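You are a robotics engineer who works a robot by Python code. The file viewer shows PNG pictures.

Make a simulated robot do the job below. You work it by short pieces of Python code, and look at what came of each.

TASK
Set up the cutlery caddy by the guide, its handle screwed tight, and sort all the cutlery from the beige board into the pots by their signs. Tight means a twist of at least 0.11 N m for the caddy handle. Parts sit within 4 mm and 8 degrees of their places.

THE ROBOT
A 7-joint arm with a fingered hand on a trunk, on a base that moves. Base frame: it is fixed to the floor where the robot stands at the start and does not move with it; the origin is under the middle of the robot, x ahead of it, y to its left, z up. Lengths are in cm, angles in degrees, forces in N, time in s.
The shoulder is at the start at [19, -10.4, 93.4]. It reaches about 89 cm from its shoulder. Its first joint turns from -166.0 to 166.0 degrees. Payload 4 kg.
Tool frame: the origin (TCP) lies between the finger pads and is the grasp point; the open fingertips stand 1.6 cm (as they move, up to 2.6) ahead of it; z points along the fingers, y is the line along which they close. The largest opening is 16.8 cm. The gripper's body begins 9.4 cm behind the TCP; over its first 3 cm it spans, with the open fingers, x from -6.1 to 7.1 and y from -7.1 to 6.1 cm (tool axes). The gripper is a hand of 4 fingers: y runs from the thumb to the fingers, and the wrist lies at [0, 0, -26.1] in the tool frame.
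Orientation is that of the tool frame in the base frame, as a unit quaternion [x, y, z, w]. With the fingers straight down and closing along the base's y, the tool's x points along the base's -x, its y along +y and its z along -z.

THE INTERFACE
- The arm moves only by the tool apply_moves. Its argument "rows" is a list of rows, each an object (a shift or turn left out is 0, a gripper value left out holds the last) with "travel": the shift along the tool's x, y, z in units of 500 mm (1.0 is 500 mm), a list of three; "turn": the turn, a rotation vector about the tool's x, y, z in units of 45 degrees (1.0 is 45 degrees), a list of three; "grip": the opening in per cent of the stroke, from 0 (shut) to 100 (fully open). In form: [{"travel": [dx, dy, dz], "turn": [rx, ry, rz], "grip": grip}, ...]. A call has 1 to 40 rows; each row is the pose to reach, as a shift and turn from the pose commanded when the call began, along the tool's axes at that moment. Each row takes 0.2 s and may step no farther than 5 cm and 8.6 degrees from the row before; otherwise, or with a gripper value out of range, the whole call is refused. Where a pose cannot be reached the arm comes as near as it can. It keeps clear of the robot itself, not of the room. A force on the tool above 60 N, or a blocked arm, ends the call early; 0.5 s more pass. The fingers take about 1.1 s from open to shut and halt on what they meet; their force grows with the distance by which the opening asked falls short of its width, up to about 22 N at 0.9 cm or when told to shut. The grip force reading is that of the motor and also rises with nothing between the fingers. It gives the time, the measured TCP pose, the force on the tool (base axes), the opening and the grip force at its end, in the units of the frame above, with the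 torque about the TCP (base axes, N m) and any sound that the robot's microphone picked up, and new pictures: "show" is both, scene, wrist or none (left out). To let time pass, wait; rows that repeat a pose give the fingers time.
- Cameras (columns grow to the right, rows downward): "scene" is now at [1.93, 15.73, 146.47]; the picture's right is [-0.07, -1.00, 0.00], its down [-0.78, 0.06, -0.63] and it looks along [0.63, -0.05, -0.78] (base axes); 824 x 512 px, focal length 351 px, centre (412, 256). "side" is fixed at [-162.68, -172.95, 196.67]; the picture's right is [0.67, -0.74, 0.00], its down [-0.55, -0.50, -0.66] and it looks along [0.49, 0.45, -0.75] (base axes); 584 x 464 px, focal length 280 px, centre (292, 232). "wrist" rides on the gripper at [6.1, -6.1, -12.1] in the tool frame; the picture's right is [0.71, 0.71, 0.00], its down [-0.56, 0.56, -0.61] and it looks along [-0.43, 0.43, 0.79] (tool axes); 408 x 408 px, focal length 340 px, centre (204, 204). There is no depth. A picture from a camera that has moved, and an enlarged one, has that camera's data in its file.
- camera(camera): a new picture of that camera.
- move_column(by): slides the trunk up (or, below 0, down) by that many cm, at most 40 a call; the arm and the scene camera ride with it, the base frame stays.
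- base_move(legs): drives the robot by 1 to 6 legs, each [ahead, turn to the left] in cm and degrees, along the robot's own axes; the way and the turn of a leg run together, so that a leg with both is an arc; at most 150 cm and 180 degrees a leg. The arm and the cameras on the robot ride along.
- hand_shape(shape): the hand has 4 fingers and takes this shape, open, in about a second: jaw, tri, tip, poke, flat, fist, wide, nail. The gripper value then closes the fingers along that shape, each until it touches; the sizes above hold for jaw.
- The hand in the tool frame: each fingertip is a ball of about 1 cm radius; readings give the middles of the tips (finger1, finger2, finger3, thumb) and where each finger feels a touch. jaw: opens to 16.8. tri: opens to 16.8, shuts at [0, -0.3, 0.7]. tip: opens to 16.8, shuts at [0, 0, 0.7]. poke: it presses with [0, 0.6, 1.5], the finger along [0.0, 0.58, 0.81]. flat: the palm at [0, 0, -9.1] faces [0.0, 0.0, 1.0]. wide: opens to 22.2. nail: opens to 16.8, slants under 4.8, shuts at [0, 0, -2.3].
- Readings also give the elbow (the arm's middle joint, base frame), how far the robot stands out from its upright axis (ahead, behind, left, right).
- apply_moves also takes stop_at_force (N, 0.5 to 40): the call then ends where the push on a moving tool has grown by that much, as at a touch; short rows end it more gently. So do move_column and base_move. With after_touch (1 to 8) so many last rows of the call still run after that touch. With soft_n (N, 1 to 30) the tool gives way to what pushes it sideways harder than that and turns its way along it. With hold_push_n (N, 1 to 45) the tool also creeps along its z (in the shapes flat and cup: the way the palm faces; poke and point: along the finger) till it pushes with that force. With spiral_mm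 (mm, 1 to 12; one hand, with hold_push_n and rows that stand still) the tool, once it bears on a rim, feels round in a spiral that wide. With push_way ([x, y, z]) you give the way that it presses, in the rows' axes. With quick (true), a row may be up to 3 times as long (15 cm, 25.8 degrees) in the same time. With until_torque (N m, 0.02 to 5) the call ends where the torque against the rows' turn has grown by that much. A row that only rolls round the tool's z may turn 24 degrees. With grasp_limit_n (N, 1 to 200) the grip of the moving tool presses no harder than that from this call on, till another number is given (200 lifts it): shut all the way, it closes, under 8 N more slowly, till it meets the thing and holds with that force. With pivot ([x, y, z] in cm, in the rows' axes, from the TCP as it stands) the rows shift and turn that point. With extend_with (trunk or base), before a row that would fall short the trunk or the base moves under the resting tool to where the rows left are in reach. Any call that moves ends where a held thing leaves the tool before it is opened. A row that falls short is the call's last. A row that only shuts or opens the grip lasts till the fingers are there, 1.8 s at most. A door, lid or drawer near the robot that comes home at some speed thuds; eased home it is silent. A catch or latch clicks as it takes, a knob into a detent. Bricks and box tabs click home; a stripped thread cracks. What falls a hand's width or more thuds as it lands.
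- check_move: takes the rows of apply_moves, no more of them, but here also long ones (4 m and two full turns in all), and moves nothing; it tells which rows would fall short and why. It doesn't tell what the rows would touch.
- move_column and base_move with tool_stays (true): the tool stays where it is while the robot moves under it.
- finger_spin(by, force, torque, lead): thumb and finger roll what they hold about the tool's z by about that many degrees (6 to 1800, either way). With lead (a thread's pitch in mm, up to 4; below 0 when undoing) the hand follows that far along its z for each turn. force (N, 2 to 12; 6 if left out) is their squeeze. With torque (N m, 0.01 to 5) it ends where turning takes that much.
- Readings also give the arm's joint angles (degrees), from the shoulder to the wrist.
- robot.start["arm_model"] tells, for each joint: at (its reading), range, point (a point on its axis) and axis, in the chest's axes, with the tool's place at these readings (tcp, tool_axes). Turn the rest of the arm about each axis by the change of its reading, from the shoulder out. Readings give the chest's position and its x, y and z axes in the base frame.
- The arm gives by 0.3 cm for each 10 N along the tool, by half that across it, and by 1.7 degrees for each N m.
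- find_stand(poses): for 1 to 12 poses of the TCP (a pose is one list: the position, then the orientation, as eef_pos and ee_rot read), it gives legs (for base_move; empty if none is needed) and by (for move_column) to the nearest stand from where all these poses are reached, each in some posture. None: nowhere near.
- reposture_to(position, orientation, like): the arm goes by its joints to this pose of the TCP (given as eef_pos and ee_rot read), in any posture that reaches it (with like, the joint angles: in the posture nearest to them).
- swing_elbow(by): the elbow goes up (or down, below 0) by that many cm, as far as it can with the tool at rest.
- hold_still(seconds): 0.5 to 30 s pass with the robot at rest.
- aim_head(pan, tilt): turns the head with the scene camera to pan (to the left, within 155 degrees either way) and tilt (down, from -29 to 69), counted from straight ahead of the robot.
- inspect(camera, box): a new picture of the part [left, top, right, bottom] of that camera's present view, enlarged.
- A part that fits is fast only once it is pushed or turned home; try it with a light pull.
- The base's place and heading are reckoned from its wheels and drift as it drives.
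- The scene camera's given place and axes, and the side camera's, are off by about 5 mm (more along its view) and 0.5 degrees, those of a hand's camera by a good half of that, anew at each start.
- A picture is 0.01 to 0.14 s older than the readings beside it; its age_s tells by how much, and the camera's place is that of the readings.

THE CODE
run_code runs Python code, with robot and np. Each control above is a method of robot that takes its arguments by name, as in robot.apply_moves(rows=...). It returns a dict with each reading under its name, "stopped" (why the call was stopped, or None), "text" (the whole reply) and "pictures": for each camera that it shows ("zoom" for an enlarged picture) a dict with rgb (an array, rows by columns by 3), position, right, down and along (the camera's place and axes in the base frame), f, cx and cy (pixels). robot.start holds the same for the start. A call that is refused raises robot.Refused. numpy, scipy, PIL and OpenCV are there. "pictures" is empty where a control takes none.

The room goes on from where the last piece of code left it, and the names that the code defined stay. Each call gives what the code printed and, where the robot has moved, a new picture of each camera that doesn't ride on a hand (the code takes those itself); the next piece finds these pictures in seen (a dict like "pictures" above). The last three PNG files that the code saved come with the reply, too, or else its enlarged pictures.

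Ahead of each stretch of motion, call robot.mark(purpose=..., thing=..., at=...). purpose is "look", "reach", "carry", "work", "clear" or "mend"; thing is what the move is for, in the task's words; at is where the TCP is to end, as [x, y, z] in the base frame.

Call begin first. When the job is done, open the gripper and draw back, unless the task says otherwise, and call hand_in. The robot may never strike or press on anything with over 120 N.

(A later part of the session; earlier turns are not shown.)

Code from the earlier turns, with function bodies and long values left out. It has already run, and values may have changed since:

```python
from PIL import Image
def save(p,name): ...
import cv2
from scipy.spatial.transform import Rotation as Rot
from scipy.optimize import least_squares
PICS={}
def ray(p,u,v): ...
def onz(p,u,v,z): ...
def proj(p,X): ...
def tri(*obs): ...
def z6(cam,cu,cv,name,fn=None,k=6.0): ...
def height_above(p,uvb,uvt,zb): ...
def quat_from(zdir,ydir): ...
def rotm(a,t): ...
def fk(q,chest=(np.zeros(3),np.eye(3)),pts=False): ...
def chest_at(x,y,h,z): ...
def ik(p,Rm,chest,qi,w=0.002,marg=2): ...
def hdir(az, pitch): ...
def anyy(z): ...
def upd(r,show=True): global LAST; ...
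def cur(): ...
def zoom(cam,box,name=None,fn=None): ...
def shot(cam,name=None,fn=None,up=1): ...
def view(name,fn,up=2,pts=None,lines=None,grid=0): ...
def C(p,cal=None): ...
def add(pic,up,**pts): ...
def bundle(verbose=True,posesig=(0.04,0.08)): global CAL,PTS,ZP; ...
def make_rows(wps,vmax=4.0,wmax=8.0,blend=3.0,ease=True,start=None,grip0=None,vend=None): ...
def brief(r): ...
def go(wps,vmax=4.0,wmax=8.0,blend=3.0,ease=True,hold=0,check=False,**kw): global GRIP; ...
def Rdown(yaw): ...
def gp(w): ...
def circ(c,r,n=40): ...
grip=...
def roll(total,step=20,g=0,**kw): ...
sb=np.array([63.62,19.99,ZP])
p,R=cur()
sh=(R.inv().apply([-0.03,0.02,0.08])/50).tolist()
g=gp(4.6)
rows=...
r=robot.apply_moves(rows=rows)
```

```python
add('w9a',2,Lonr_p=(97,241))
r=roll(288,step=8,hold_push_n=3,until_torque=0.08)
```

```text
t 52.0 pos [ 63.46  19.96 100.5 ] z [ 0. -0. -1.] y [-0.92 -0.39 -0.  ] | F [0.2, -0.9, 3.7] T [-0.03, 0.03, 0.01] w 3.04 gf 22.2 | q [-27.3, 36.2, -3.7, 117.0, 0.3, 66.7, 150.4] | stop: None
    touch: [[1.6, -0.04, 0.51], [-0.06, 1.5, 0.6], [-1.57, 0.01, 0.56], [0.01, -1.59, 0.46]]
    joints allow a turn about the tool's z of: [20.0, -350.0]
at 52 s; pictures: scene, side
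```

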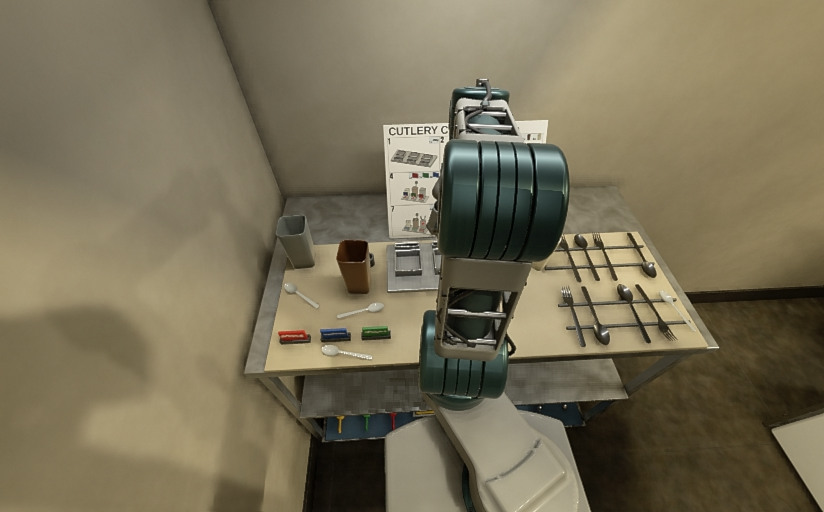

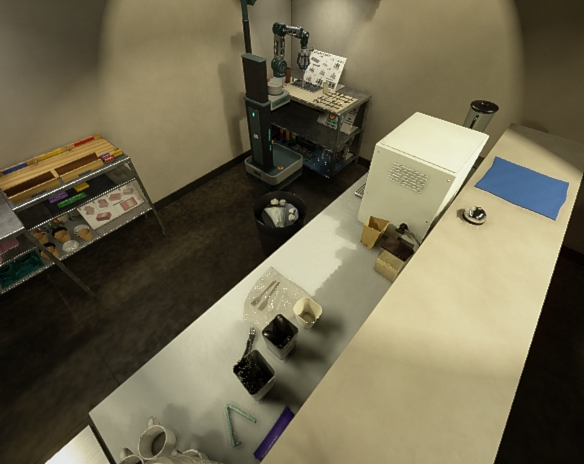

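```python
p,R=cur()
sh=(R.inv().apply([0.0,0.0,0.12])/50).tolist()
rows=[dict(grip=g)]+[dict(travel=sh,turn=[0,0,float(-a/45)],grip=g) for a in [6]+list(np.linspace(28,288,12))]+[dict(travel=sh,turn=[0,0,-288/45],grip=0)]
r=robot.apply_moves(rows=rows);upd(r,False);brief(r);GRIP=0
z6('scene',449,279,'s10z',k=14)
view('s10z','a.png',up=1,lines=[circ(sb,0.87)])
```

```text
t 57.2 pos [ 63.49  19.93 100.58] z [-0.   -0.01 -1.  ] y [-0.66  0.75 -0.  ] | F [-0.3, -1.5, 0.1] T [-0.04, 0.04, 0.01] w 2.83 gf 15.7 | q [14.5, -29.0, -5.2, 118.6, 0.8, 66.9, -114.8] | stop: None
    touch: [[1.5, -0.06, 0.57], [-0.03, 1.75, 0.65], [-1.63, -0.01, 0.54], [-0.01, -1.61, 0.56]]
    joints allow a turn about the tool's z of: [310.0, -60.0]
at 57 s; pictures: scene, side, a.png
```

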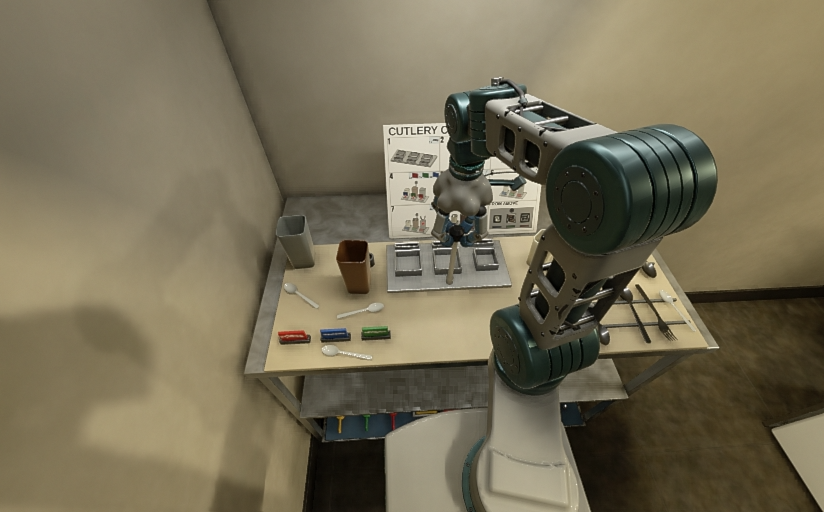

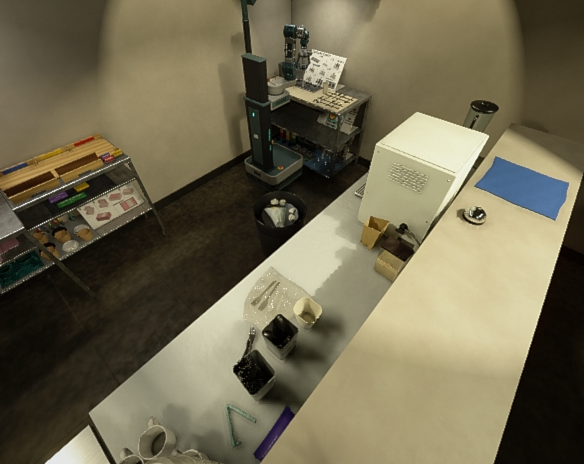

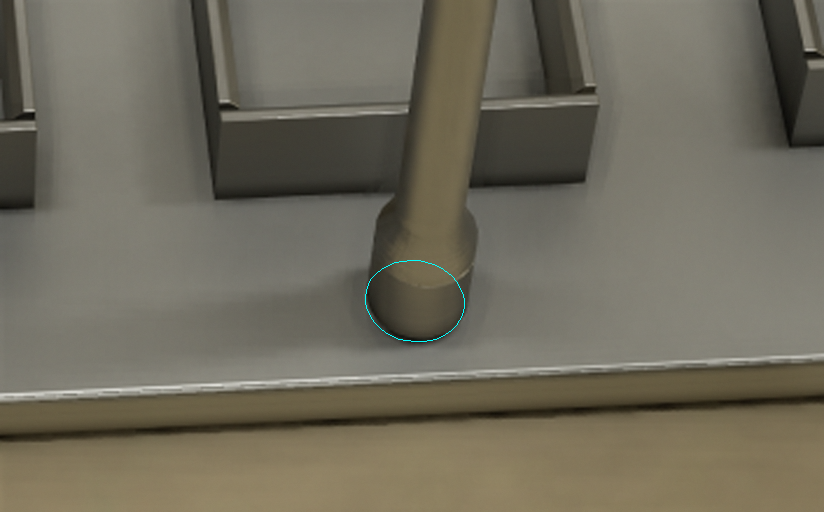

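```python
r=roll(240,step=6,hold_push_n=3,until_torque=0.09)
```

```text
t 65.8 pos [ 63.49  20.   100.44] z [ 0.  0. -1.] y [-0.33 -0.94 -0.  ] | F [1.7, 2.9, 2.3] T [0.07, -0.05, 0.03] w 2.84 gf 22.1 | q [-20.7, 26.7, -5.9, 119.5, -0.1, 66.1, 105.7] | stop: None
    touch: [[1.55, 0.03, 0.63], [-0.04, 1.69, 0.67], [-1.53, 0.03, 0.52], [0.0, -1.51, 0.6]]
    joints allow a turn about the tool's z of: [70.0, -300.0]
at 66 s; pictures: scene, side
```

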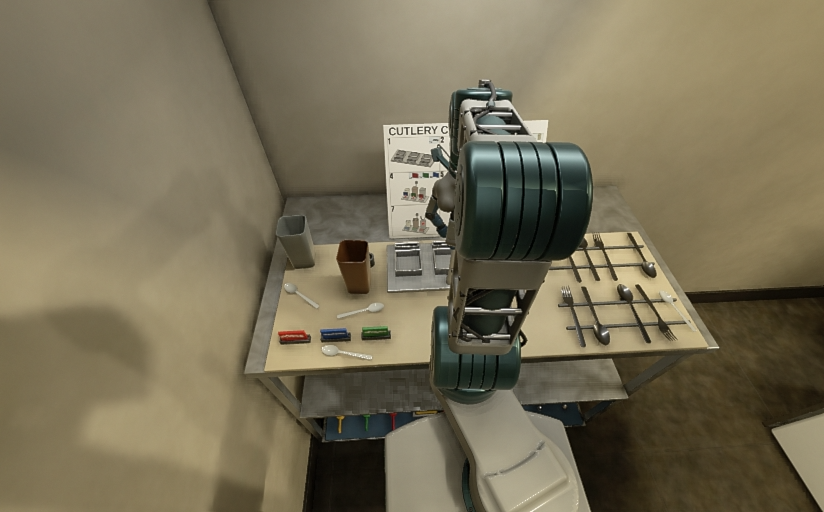

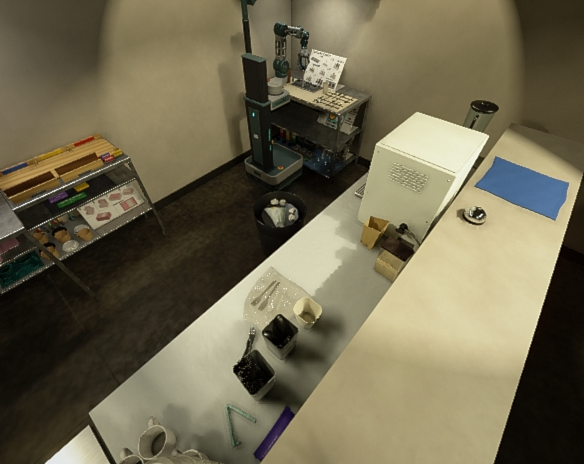

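```python
r=roll(54,step=5,hold_push_n=3,until_torque=0.09)
```

```text
t 68.6 pos [ 63.64  19.91 100.5 ] z [ 0. -0. -1.] y [-0.96 -0.29  0.  ] | F [2.6, 0.3, 2.1] T [-0.03, -0.1, 0.01] w 2.84 gf 21.8 | q [-28.0, 37.3, -3.4, 116.9, 0.3, 66.3, 156.0] | stop: None
    touch: [[1.48, -0.01, 0.49], [-0.03, 1.64, 0.55], [-1.59, 0.02, 0.61], [-0.07, -1.49, 0.63]]
    joints allow a turn about the tool's z of: [20.0, -360.0]
at 69 s; pictures: scene, side
```

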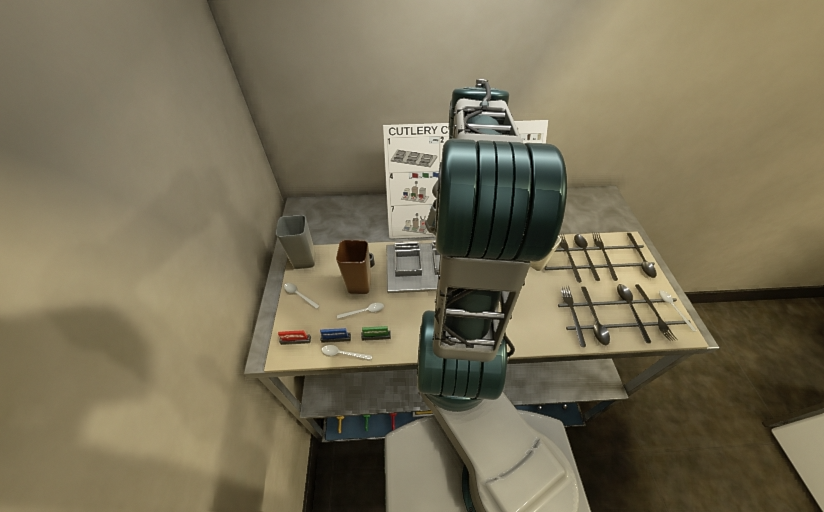

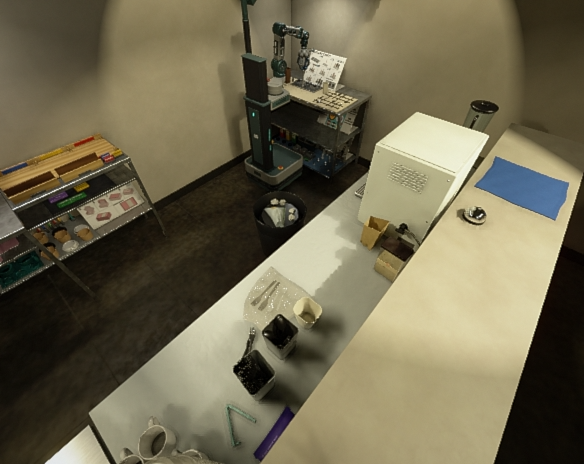

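```python
p,R=cur()
sh=(R.inv().apply([0.02,0.0,0.08])/50).tolist()
rows=[dict(grip=g)]+[dict(travel=sh,turn=[0,0,float(-a/45)],grip=g) for a in [6]+list(np.linspace(28,294,13))]+[dict(travel=sh,turn=[0,0,-294/45],grip=0)]
r=robot.apply_moves(rows=rows);upd(r,False);brief(r);GRIP=0
z6('scene',449,279,'s11z',k=14)
ims=[PICS[n]['rgb'][150:420,330:520] for n in ['s8z','s9z','s10z','s11z']]
Image.fromarray(np.hstack(ims)).resize((190*4*2,540),Image.BICUBIC).save('a.png')
for n in ['s8z','s9z','s10z','s11z']:
    col=PICS[n]['rgb'][260:400,415:425].astype(float).mean((1,2));d=np.diff(col)
    print(n,'shoulder',260+np.argmin(d[:40]),'plate edge',260+100+np.argmax(col[100:]))
```

```text
t 74.3 pos [ 63.5   20.03 100.32] z [-0. -0. -1.] y [-0.66  0.75 -0.  ] | F [1.1, 1.0, -0.3] T [0.09, 0.01, -0.04] w 2.79 gf 16.0 | q [14.6, -29.0, -5.2, 119.0, 0.4, 66.3, -114.6] | stop: None
    touch: [[1.58, -0.08, 0.61], [0.01, 1.6, 0.71], [-1.67, 0.05, 0.72], [-0.03, -1.64, 0.53]]
    joints allow a turn about the tool's z of: [310.0, -60.0]
s8z shoulder 280 plate edge 375
s9z shoulder 283 plate edge 375
s10z shoulder 287 plate edge 375
s11z shoulder 290 plate edge 375
at 74 s; pictures: scene, side, a.png
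```

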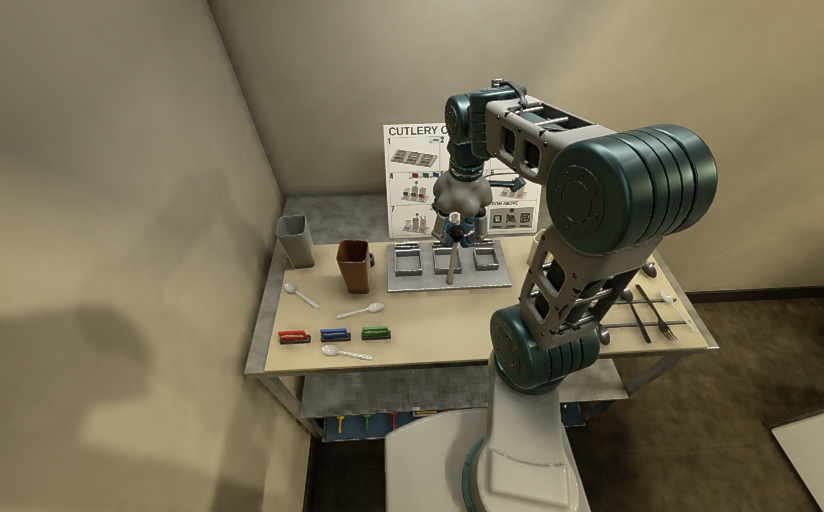

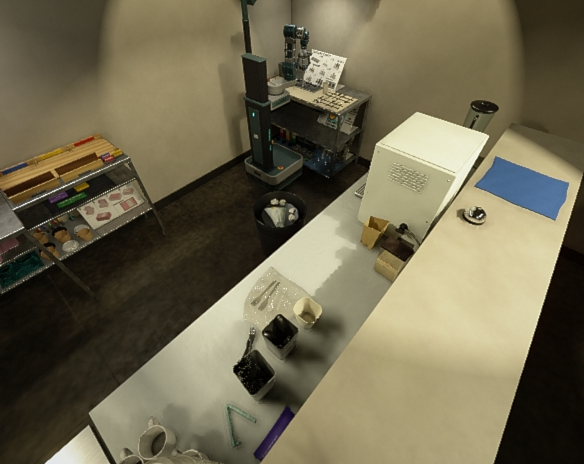

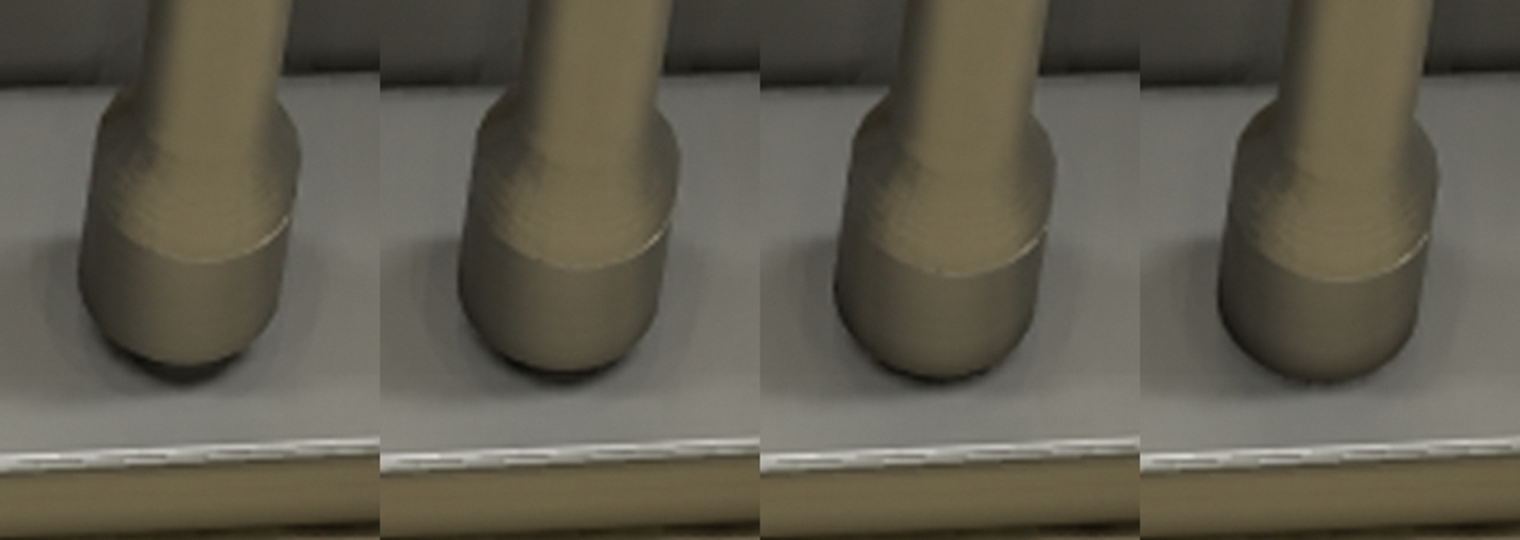

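```python
r=roll(240,step=6,hold_push_n=3,until_torque=0.10)
```

```text
t 81.0 pos [ 63.51  19.96 100.27] z [ 0. -0. -1.] y [ 0.7  -0.72  0.01] | F [1.0, 0.2, 1.2] T [-0.09, -0.05, -0.17] w 2.87 gf 22.2 | q [-11.4, 11.9, -7.7, 121.7, 0.6, 65.8, 47.3] | stop: stopped in row 31: the torque grew by the amount asked; the commanded pose is now the measured one
    touch: [[1.61, 0.05, 0.58], [0.02, 1.65, 0.66], [-1.62, -0.02, 0.64], [0.01, -1.6, 0.49]]
    joints allow a turn about the tool's z of: [140.0, -240.0]
    stopped in row 31: the torque grew by the amount asked; the commanded pose is now the measured one
at 81 s; pictures: scene, side
```

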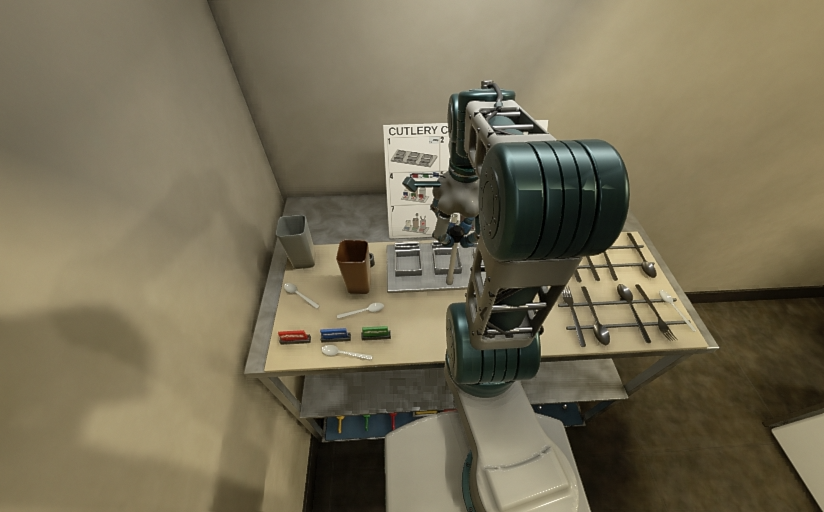

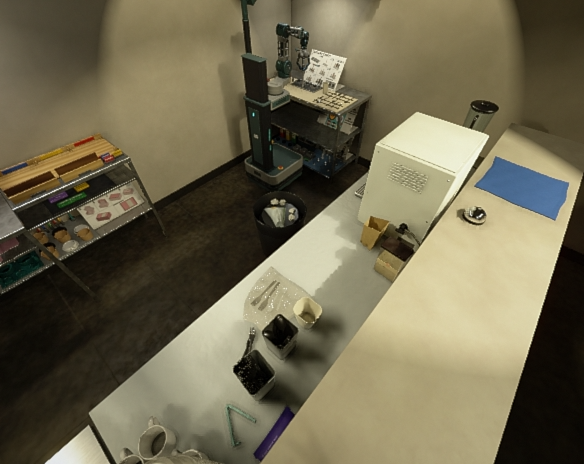

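```python
z6('scene',448,262,'s12base')
def shift(a,b,box):
    l,t,r_,b_=box;A=cv2.cvtColor(PICS[a]['rgb'],cv2.COLOR_RGB2GRAY).astype(np.float32)[t:b_,l:r_];B=cv2.cvtColor(PICS[b]['rgb'],cv2.COLOR_RGB2GRAY).astype(np.float32)[t:b_,l:r_]
    return np.round(cv2.phaseCorrelate(A,B,cv2.createHanningWindow(A.shape[::-1],cv2.CV_32F))[0],2)
print(shift('s8base','s12base',(20,250,280,470)),shift('s8base','s12base',(40,20,280,130)))
save(PICS['s12base'],'a.png')
shot('wrist','w12','b.png',2)
```

```text
[0.04 0.47] [-0.18  0.01]
at 81 s; pictures: a.png, b.png
```

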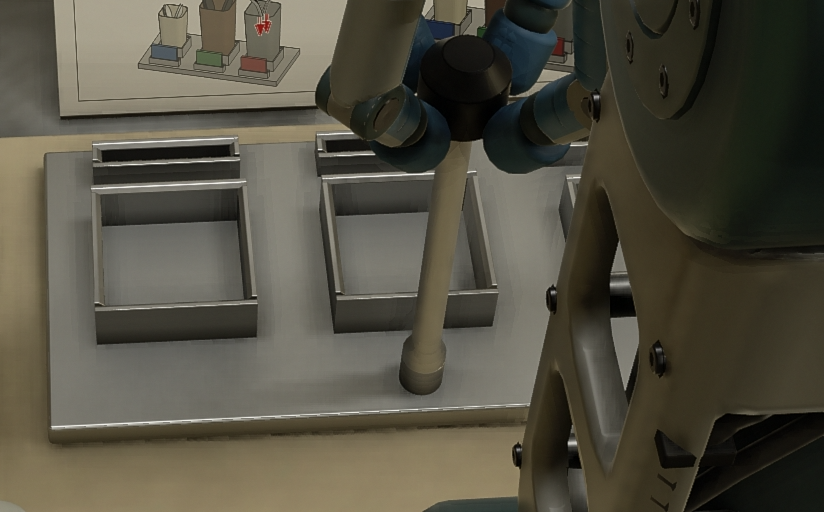

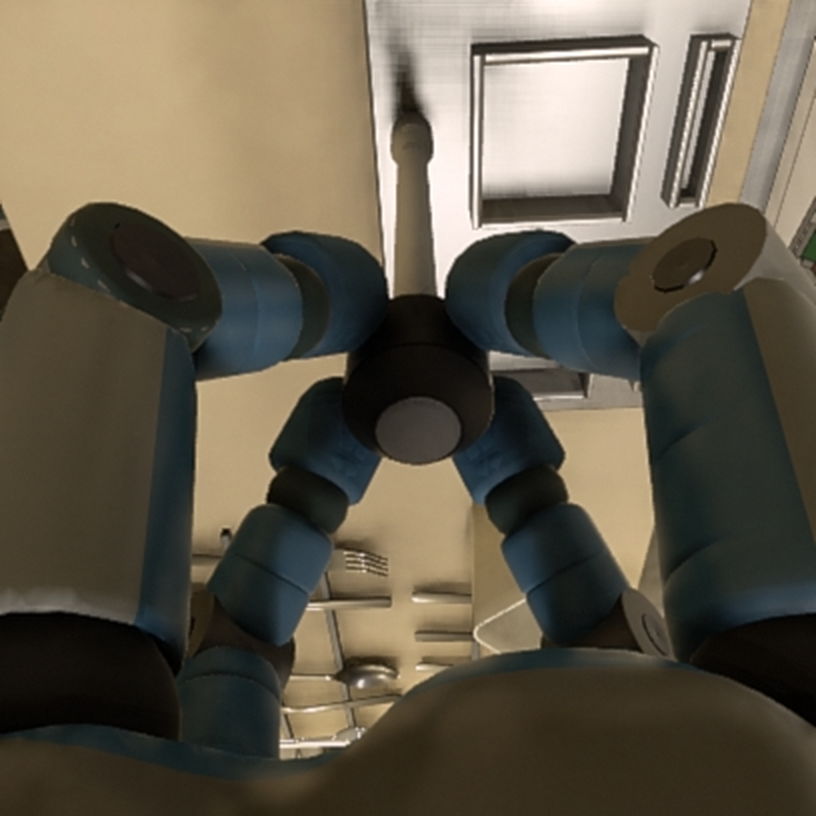

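```python
zoom('wrist',[190,10,380,200],'w12a')
for i in range(10):
    r=robot.apply_moves(rows=[dict(turn=[0,0,1.0/45],grip=0)]);upd(r,False)
    M=cur()[1].as_matrix();print(i,r['ft_torque'],r['force'],round(np.degrees(np.arctan2(M[1,1],M[0,1])),2),r['stopped'],[l for l in r['text'].split('\n') if 'sound' in l])
    if r['ft_torque'][2]>=0.17: break
view('w12a','a.png')
```

```text
0 [-0.07, 0.03, -0.01] [0.5, 0.2, 2.7] -46.31 None []
1 [-0.06, 0.04, 0.15] [0.2, 0.3, 2.9] -47.08 None []
2 [-0.08, 0.02, 0.18] [-0.5, -0.5, 4.0] -47.91 None []
at 84 s; pictures: scene, side, a.png
```

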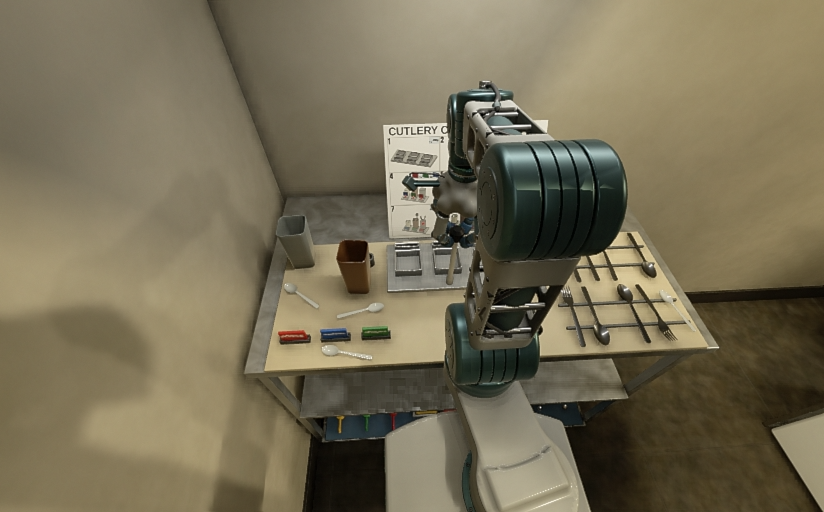

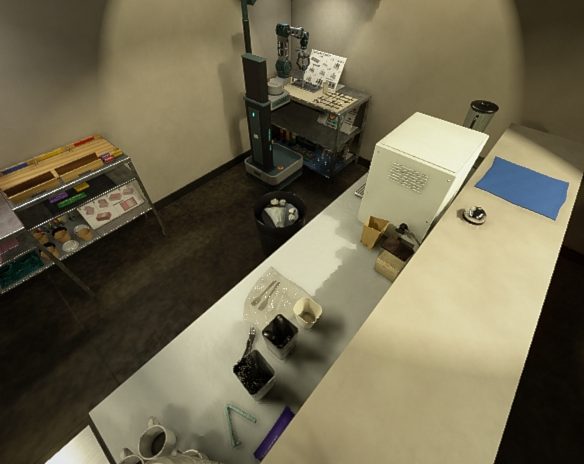

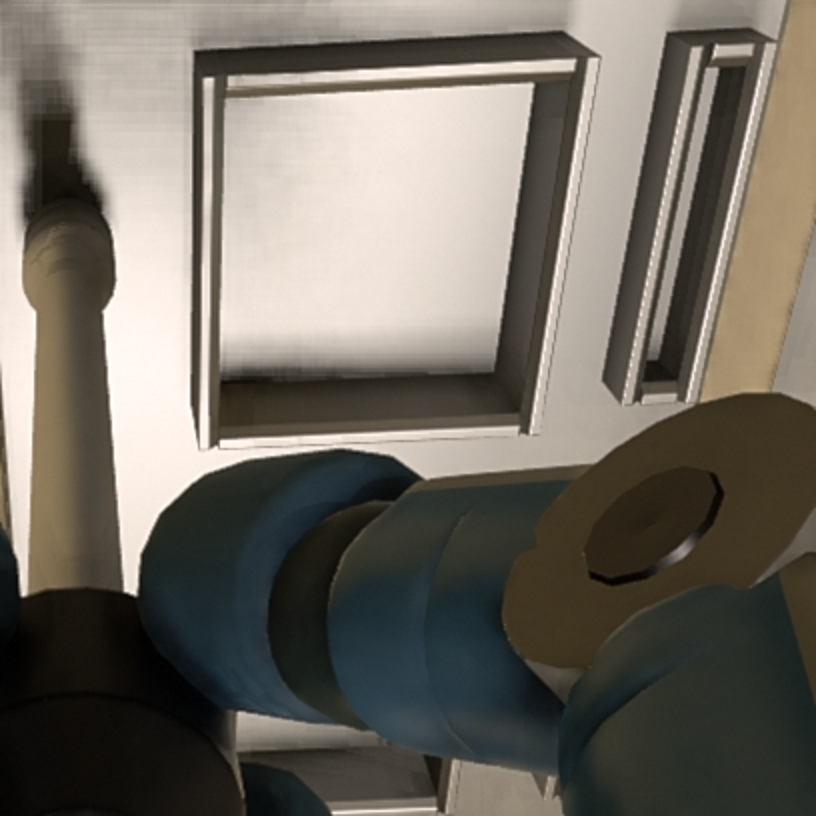

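```python
add('w12a',2,Monl_p=(194,51),Mofl_p=(565,32),SMnl_p=(668,32),SMnr_p=(602,381),Mifr_p=(496,373),Monr_p=(191,404),SMfl_p=(751,28))
add('w5b',2,SLfr_p=(252,121))
bundle()
def rsq(c,yaw,h,rc,n=6):
    P=[]
    for k,(sx,sy) in enumerate([(1,1),(-1,1),(-1,-1),(1,-1)]):
        for a in np.linspace(k*np.pi/2,(k+1)*np.pi/2,n): P.append([sx*(h-rc)+rc*np.cos(a),sy*(h-rc)+rc*np.sin(a),0])
    P.append(P[0]);return Rot.from_euler('z',yaw,degrees=True).apply(P)+np.array(c)
def sd_rsq(X,c,yaw,h,rc):
    q=np.abs(Rot.from_euler('z',-yaw,degrees=True).apply(X-np.array(c))[:,:2])-(h-rc)
    return np.linalg.norm(np.maximum(q,0),axis=1)+np.minimum(q.max(1),0)-rc
def fit_rim(obs,x0,fixz=None):
    def f(x):
        res=[]
        for pic,up,uvs in obs:
            c=C(PICS[pic]);X=np.array([onz(c,u/up,v/up,x[2]) for u,v in uvs]);res+=list(sd_rsq(X,x[:3],x[3],x[4],x[5])/0.04)
        res+=[(x[5]-x0[5])/0.3]
        if fixz: res+=[(x[2]-fixz)/0.02]
        return np.array(res)
    s=least_squares(f,x0,loss='soft_l1');print(s.x,'rms',np.sqrt((s.fun**2).mean()).round(2));return s.x
brown=fit_rim([('s1A',1,[(520,226),(600,228),(634,234),(642,260),(632,330),(620,357),(580,365),(500,362),(458,358),(450,338),(466,260),(478,235)]),
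 ('w1c',2,[(264,412),(350,351),(420,308),(478,286),(520,296),(590,366),(640,428),(600,478),(500,524),(430,548),(390,540),(320,480)]),
 ('w2a',2,[(551,470),(575,433),(625,424),(750,444),(540,600),(534,710),(560,752),(700,785)]),
 ('w3b',2,[(160,149),(100,175),(240,210),(340,308),(374,355),(350,402),(250,477),(130,549),(75,535),(20,488)])],[64.3,42,94.3,-5,2.9,1.1])
grey=fit_rim([('s1A',1,[(150,84),(230,77),(260,80),(268,100),(262,170),(250,190),(200,200),(130,207),(98,204),(90,188),(99,120),(112,93)]),
 ('w3c',2,[(80,331),(150,360),(250,405),(320,440),(338,470),(220,616),(170,605),(262,592)]),
 ('w1c',2,[(575,765),(520,790),(630,785)])],[72.3,57,94.3,0,2.9,1.1])
view('s1A','a.png',up=1.5,lines=[rsq(b[:3],*b[3:]) for b in (brown,grey)]+[rsq([b[0],b[1],81.15],b[3],b[4]-0.1,b[5]) for b in (brown,grey)])
view('w2','b.png',up=2.5,lines=[rsq(b[:3],*b[3:]) for b in (brown,grey)]+[rsq([b[0],b[1],81.15],b[3],b[4]-0.1,b[5]) for b in (brown,grey)])
save(PICS['s3far'],'c.png')
```

```text
wrist [-0.08 -0.05  0.16  0.04 -0.14 -0.02] scene [ 0.04 -0.22 -0.46 -0.22 -0.01 -0.06] ZP 82.49 +- 0.33
rms 0.62 []
Lifl_p [71.94 33.12 82.49] [0.06 0.06 0.33]
Lifr_p [72.03 27.19 82.49] [0.09 0.07 0.33]
Lofr_p [72.49 26.86 82.49] [0.06 0.05 0.33]
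Lonl_p [65.65 33.37 82.49] [0.05 0.05 0.33]
Lonr_p [65.85 26.68 82.49] [0.04 0.04 0.33]
Mifl_p [72.2  23.22 82.5 ] [0.05 0.05 0.33]
Mifr_p [72.44 17.34 82.49] [0.06 0.05 0.33]
Mofl_p [72.65 23.62 82.49] [0.06 0.05 0.33]
Mofr_p [72.81 16.93 82.49] [0.07 0.06 0.33]
Monl_p [65.94 23.43 82.49] [0.04 0.04 0.33]
Monr_p [66.13 16.76 82.49] [0.05 0.04 0.33]
Pfl_p [76.21 35.65 82.48] [0.08 0.06 0.33]
Pfr_p [76.99  5.16 82.49] [0.11 0.09 0.33]
Pnl_p [61.59 35.2  82.48] [0.05 0.05 0.33]
Pnr_p [62.35  4.83 82.49] [0.09 0.09 0.33]
Rifr_p [72.06  7.96 82.49] [0.09 0.08 0.33]
Ronl_p [66.83 12.97 82.49] [0.08 0.07 0.33]
Ronr_p [66.99  7.4  82.49] [0.09 0.08 0.33]
SLfr_p [75.86 27.09 82.49] [0.07 0.06 0.33]
SLnl_p [74.22 33.48 82.49] [0.07 0.06 0.33]
SLnr_p [74.39 27.04 82.49] [0.06 0.05 0.33]
SMfl_p [76.   23.63 82.49] [0.07 0.06 0.33]
SMnl_p [74.52 23.58 82.49] [0.06 0.05 0.33]
SMnr_p [74.68 17.12 82.49] [0.06 0.06 0.33]
SRnl_p [74.8  13.66 82.49] [0.1  0.08 0.33]
SRnr_p [74.91  7.21 82.49] [0.1  0.09 0.33]
bL [49.8  49.11 85.62] [0.09 0.1  0.34]
bR [49.95 43.75 85.66] [0.08 0.08 0.33]
cup [70.87 40.17 84.24] [0.06 0.07 0.35]
gL [50.04 40.25 85.67] [0.07 0.07 0.33]
gR [50.19 34.88 85.61] [0.06 0.06 0.33]
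knob [ 70.84  40.18 100.69] [0.07 0.06 0.32]
rL [49.58 58.02 85.58] [0.11 0.13 0.34]
rR [49.69 52.68 85.7 ] [0.1  0.11 0.34]
sleeve [63.67 20.32 85.07] [0.05 0.05 0.33]
stud [63.69 20.04 83.71] [0.12 0.04 0.39]
studb_p [63.63 20.02 82.49] [0.04 0.04 0.33]
t1tip [64.6 60.7 81.8] [0.1  0.13 0.35]
t2end [55.31 46.9  81.48] [0.08 0.1  0.35]
t2tip [57.81 36.09 81.77] [0.05 0.06 0.33]
t3end [45.22 38.39 81.46] [0.08 0.08 0.34]
t3tip [47.22 49.36 81.74] [0.1  0.11 0.35]
[64.2  42.35 94.6  -3.95  3.24  1.19] rms 1.54
[72.31 57.19 94.68  5.75  3.21  1.14] rms 1.91
at 84 s; pictures: a.png, b.png, c.png
```

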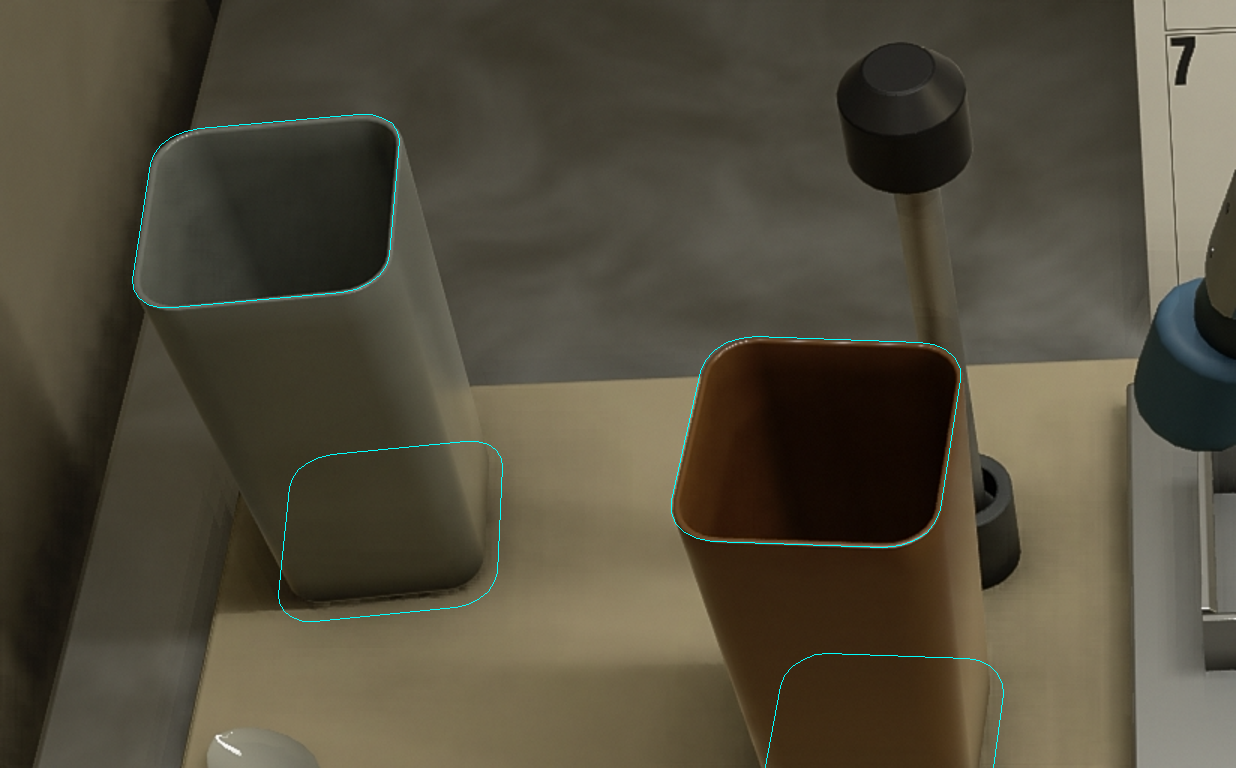

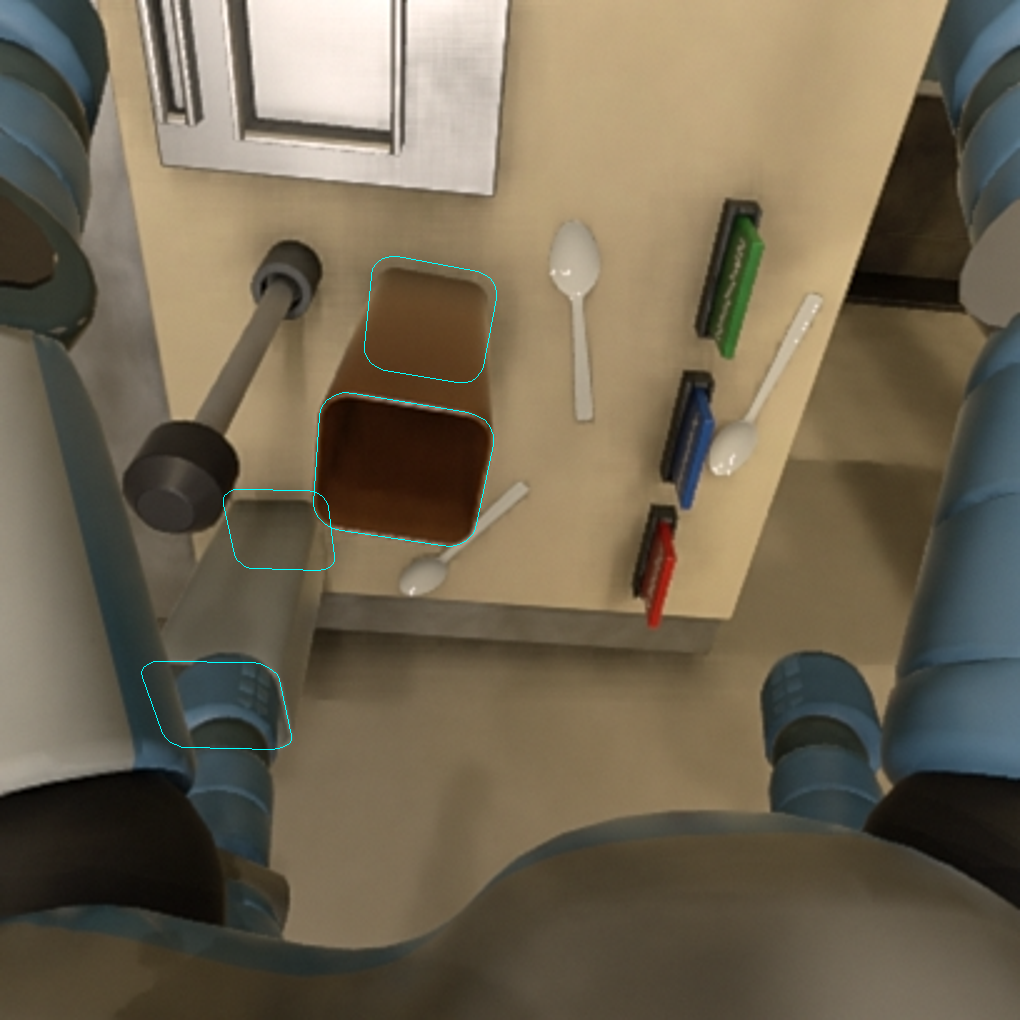

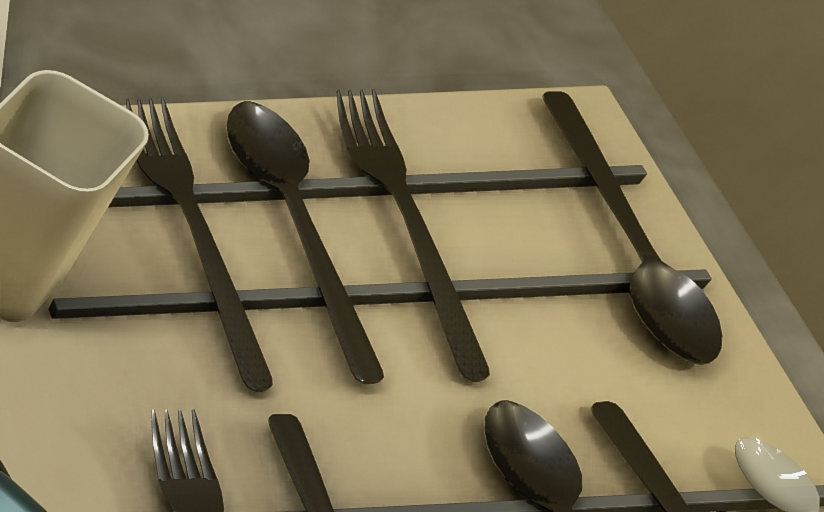

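```python
ZT=81.3
rimC=[(135,42),(118,47),(95,70),(76,96),(82,111),(120,136),(160,159),(180,162),(196,153),(220,128),(237,105),(230,90),(190,65),(155,46)]
footC=[(31,243),(38,256),(65,274),(95,290),(108,292)]
def f(x):
    c=C(PICS['s1C']);X=np.array([onz(c,u,v,x[2]) for u,v in rimC]);Y=np.array([onz(c,u,v,ZT+0.1) for u,v in footC[1:]])
    return np.r_[sd_rsq(X,x[:3],x[3],x[4],x[5]),sd_rsq(Y,x[:3],x[3],x[4]*0.84,x[5]*0.84)]
s=least_squares(f,[70,-6,91,-35,2.6,1.0]);cream=s.x;print(cream,s.fun.round(2))
b=cream
view('s1C','a.png',up=1.5,lines=[rsq(b[:3],*b[3:]),rsq([b[0],b[1],ZT],b[3],b[4]*.84,b[5]*.84)])
b=grey
view('s1A','b.png',up=1.5,lines=[rsq([b[0],b[1],ZT],b[3],b[4]*.84,b[5]*.84)])
# knuckles in the tool frame from wrist pictures
def toolcam(p):
    c=C(p);e,R=p['eef'];Ri=R.inv()
    return dict(position=Ri.apply(c['position']-e),right=Ri.apply(c['right']),down=Ri.apply(c['down']),along=Ri.apply(c['along']),f=c['f'],cx=c['cx'],cy=c['cy'])
def onplane(c,u,v,n,d0):
    o,d=ray(c,u,v);n=np.array(n,float);return o+d*(d0-o@n)/(d@n)
tc=toolcam(PICS['w12']);print(tc['position'])
for nm,uv in dict(knuckle=(684,262),rimA=(765,235),rimB=(617,300),tipend=(448,285)).items(): print(nm,[onplane(tc,uv[0]/2,uv[1]/2,[0,1,0],d) for d in (-1.2,-1.0,0)])
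z6('scene',455,200,'s12hand','c.png',k=5)
```

```text
[  69.85   -3.46   90.82  -46.74    2.54 -120.64] [-0.24  0.1   0.07 -0.17  0.05  0.11  0.03 -0.12  0.08  0.06 -0.1   0.06  0.13  0.04  0.07  0.07 -0.1  -0.16]
[  6.11  -6.12 -12.04]
knuckle [array([ 5.87, -1.2 , -4.45]), array([ 5.86, -1.  , -4.14]), array([ 5.81,  0.  , -2.6 ])]
rimA [array([ 6.68, -1.2 , -4.98]), array([ 6.7 , -1.  , -4.69]), array([ 6.82,  0.  , -3.26])]
rimB [array([ 4.96, -1.2 , -4.23]), array([ 4.92, -1.  , -3.91]), array([ 4.69,  0.  , -2.32])]
tipend [array([ 2.22, -1.2 , -0.1 ]), array([ 2.06, -1.  ,  0.39]), array([1.27, 0.  , 2.82])]
at 84 s; pictures: a.png, b.png, c.png
```

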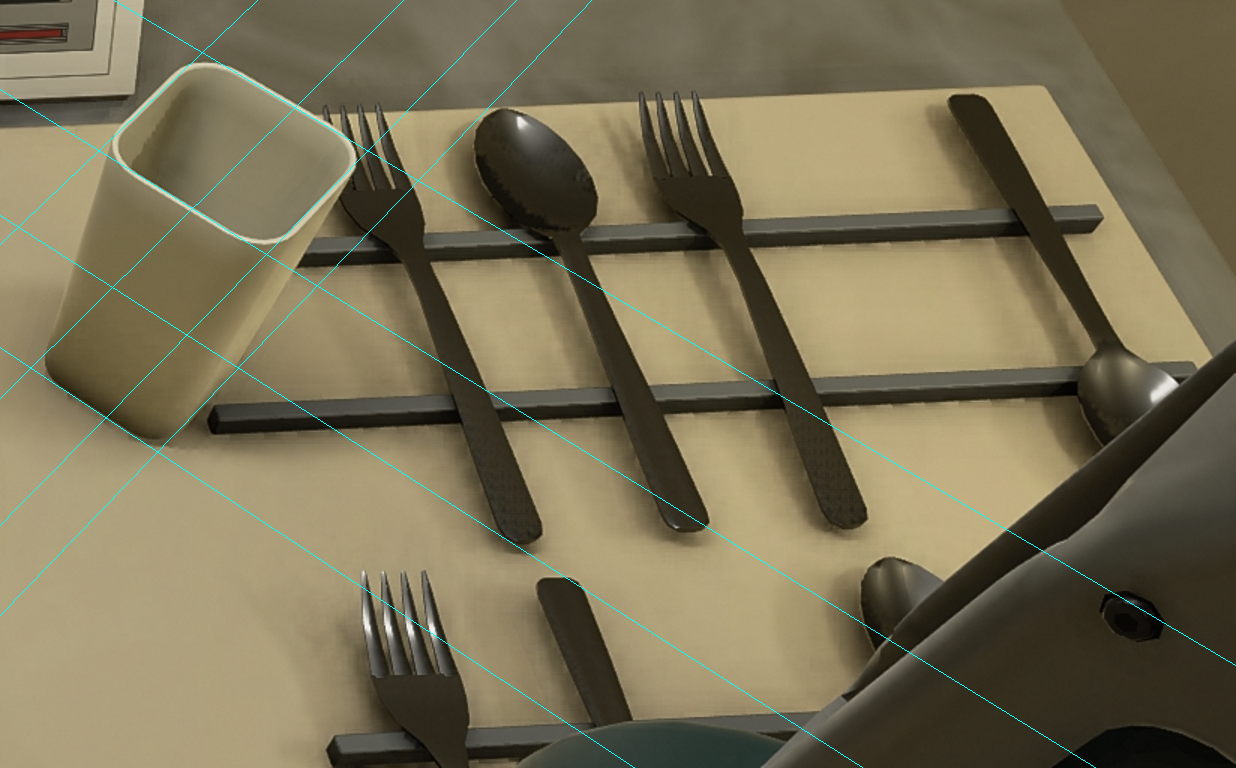

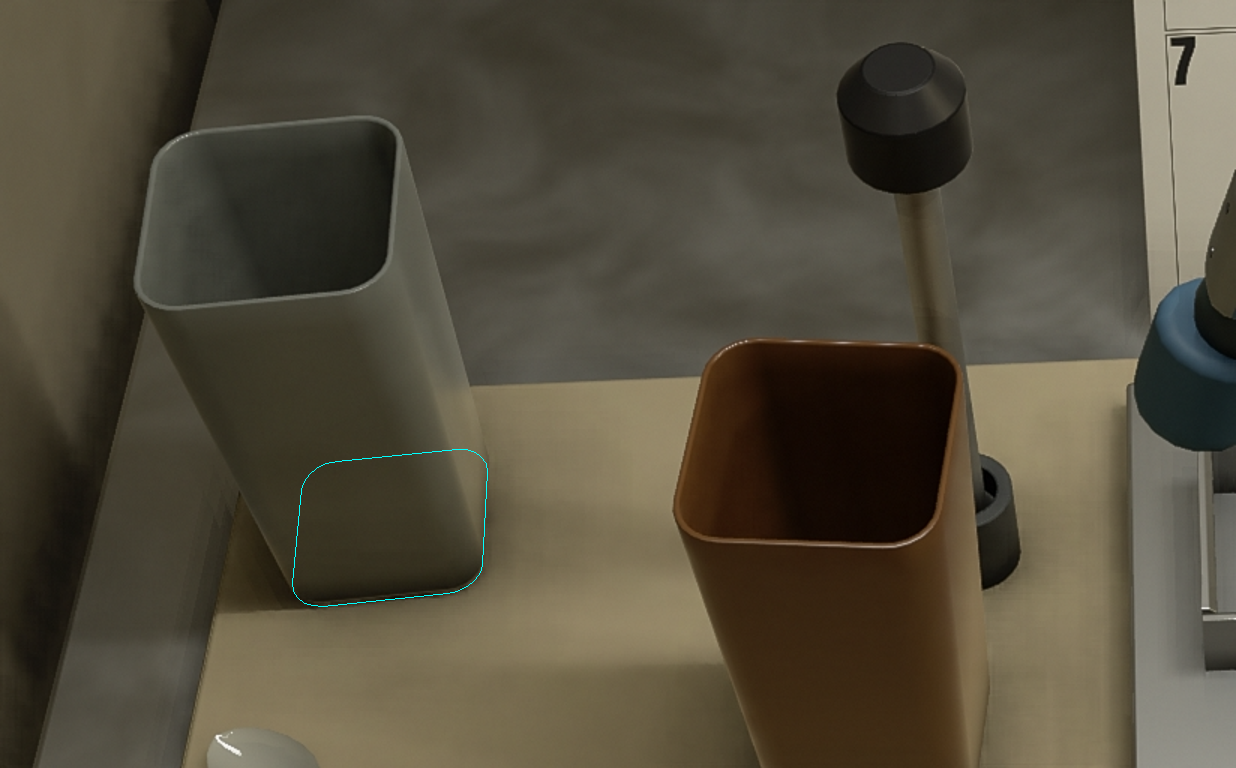

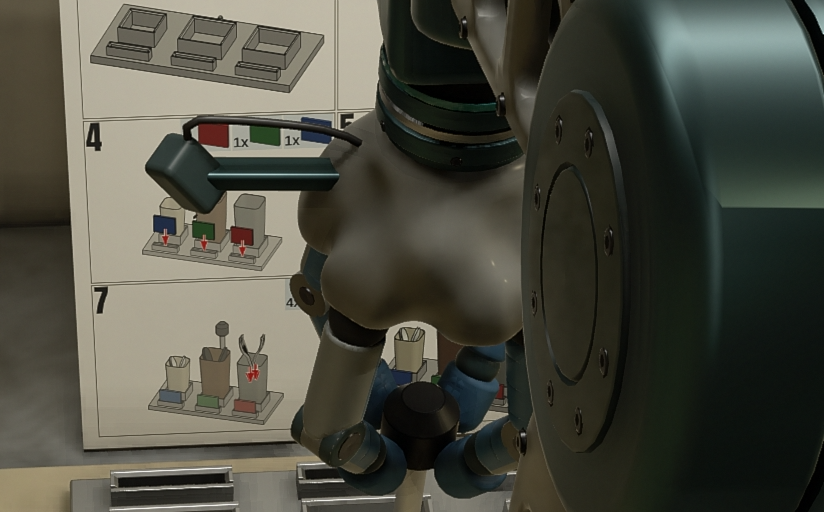

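```python
s=least_squares(f,[69.85,-3.46,90.8,-46.7,2.6,0.9],bounds=([60,-10,85,-90,2,0.6],[80,5,95,0,3.2,1.3]));cream=s.x;print(cream,np.abs(s.fun).max().round(2))
robot.mark(purpose='clear',thing='caddy handle',at=[63.5,20,104.5])
grip(gp(5.2))
p,R=cur()
robot.mark(purpose='reach',thing='cream pot',at=[cream[0],cream[1],cream[2]-1.0])
wps=[(p+[0,0,3.2],R,gp(6.0),2.0),(p+[0.2,-1,4.8],Rdown(-131),gp(6.5),2.0),([66.5,9,104],Rdown(-92),gp(8.5)),([cream[0],cream[1],cream[2]+4.3],Rdown(cream[3]),gp(10))]
go(wps,check=True);go(wps)
shot('wrist','w13','a.png',2)
```

```text
[ 69.89  -3.49  90.76 -45.59   2.64   1.26] 0.05
t 85.2 pos [ 63.61  20.02 100.11] z [ 0.01 -0.01 -1.  ] y [ 0.66 -0.75  0.01] | F [0.2, 0.7, 0.0] T [0.0, -0.01, 0.02] w 5.3 gf 0.0 | q [-12.0, 12.4, -7.6, 121.8, 1.2, 65.7, 49.6] | stop: None
    mean force: [-0.24, 0.12, 1.53]
    joints allow a turn about the tool's z of: [130.0, -240.0]
[[3.63, 0.04, 0.62], [-0.04, 3.54, 0.8], [-3.66, 0.02, 0.67], [-0.01, -3.48, 0.69]]
15 rows: every row is in reach
fingertips at the last pose, as now bent (base frame): [[67.2, -1.0, 94.5], [72.3, -1.0, 94.4], [72.3, -6.1, 94.4], [67.3, -6.0, 94.5]]
t 88.6 pos [69.73 -3.44 95.18] z [-0.01  0.   -1.  ] y [ 0.71  0.7  -0.  ] | F [-0.2, 0.8, 0.8] T [-0.01, 0.01, 0.01] w 9.89 gf 0.0 | q [25.5, -3.7, 15.8, 104.4, -0.2, 60.2, -63.7] | stop: None
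    joints allow a turn about the tool's z of: [250.0, -120.0]
at 89 s; pictures: scene, side, a.png
```

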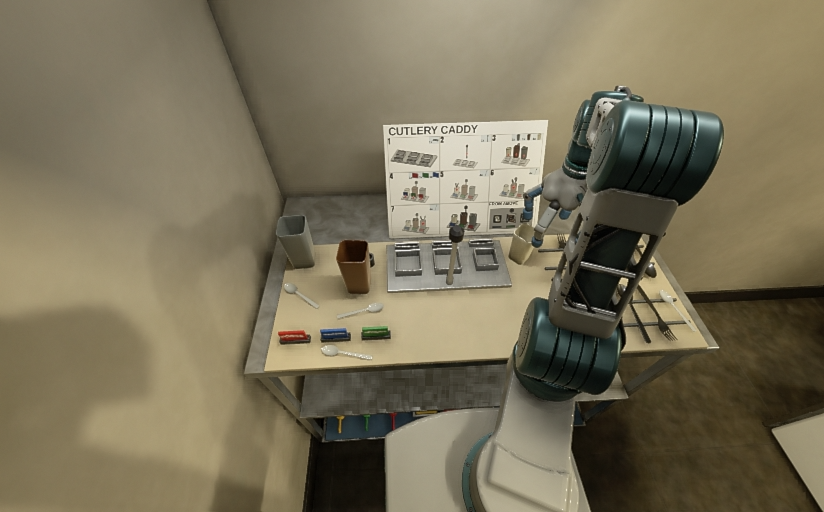

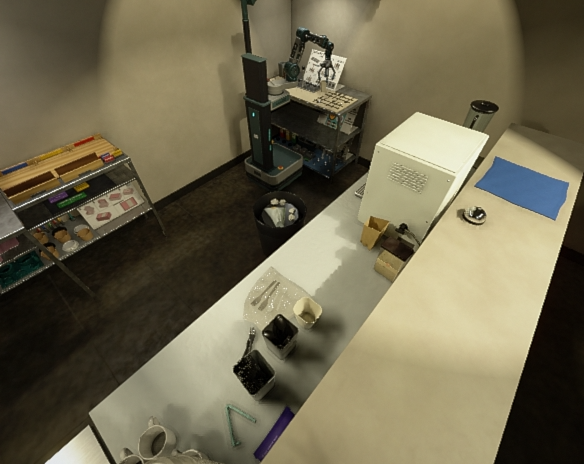

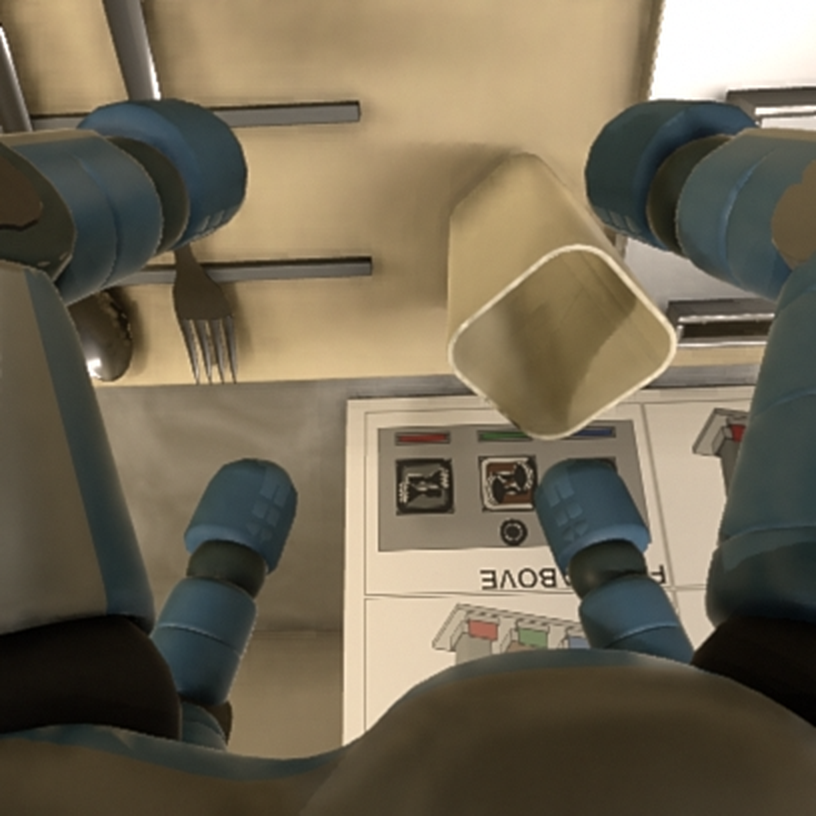

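```python
b=cream;ln=[rsq(b[:3],*b[3:]),rsq([b[0],b[1],ZT],b[3],b[4]*.84,b[5]*.84)]
z6('scene',530,235,'s13c');view('s13c','a.png',up=1.3,lines=ln)
view('w12','b.png',up=2.2,lines=ln)
zoom('wrist',[210,65,370,225],'w13a');view('w13a','c.png')
```

```text
at 89 s; pictures: a.png, b.png, c.png
```

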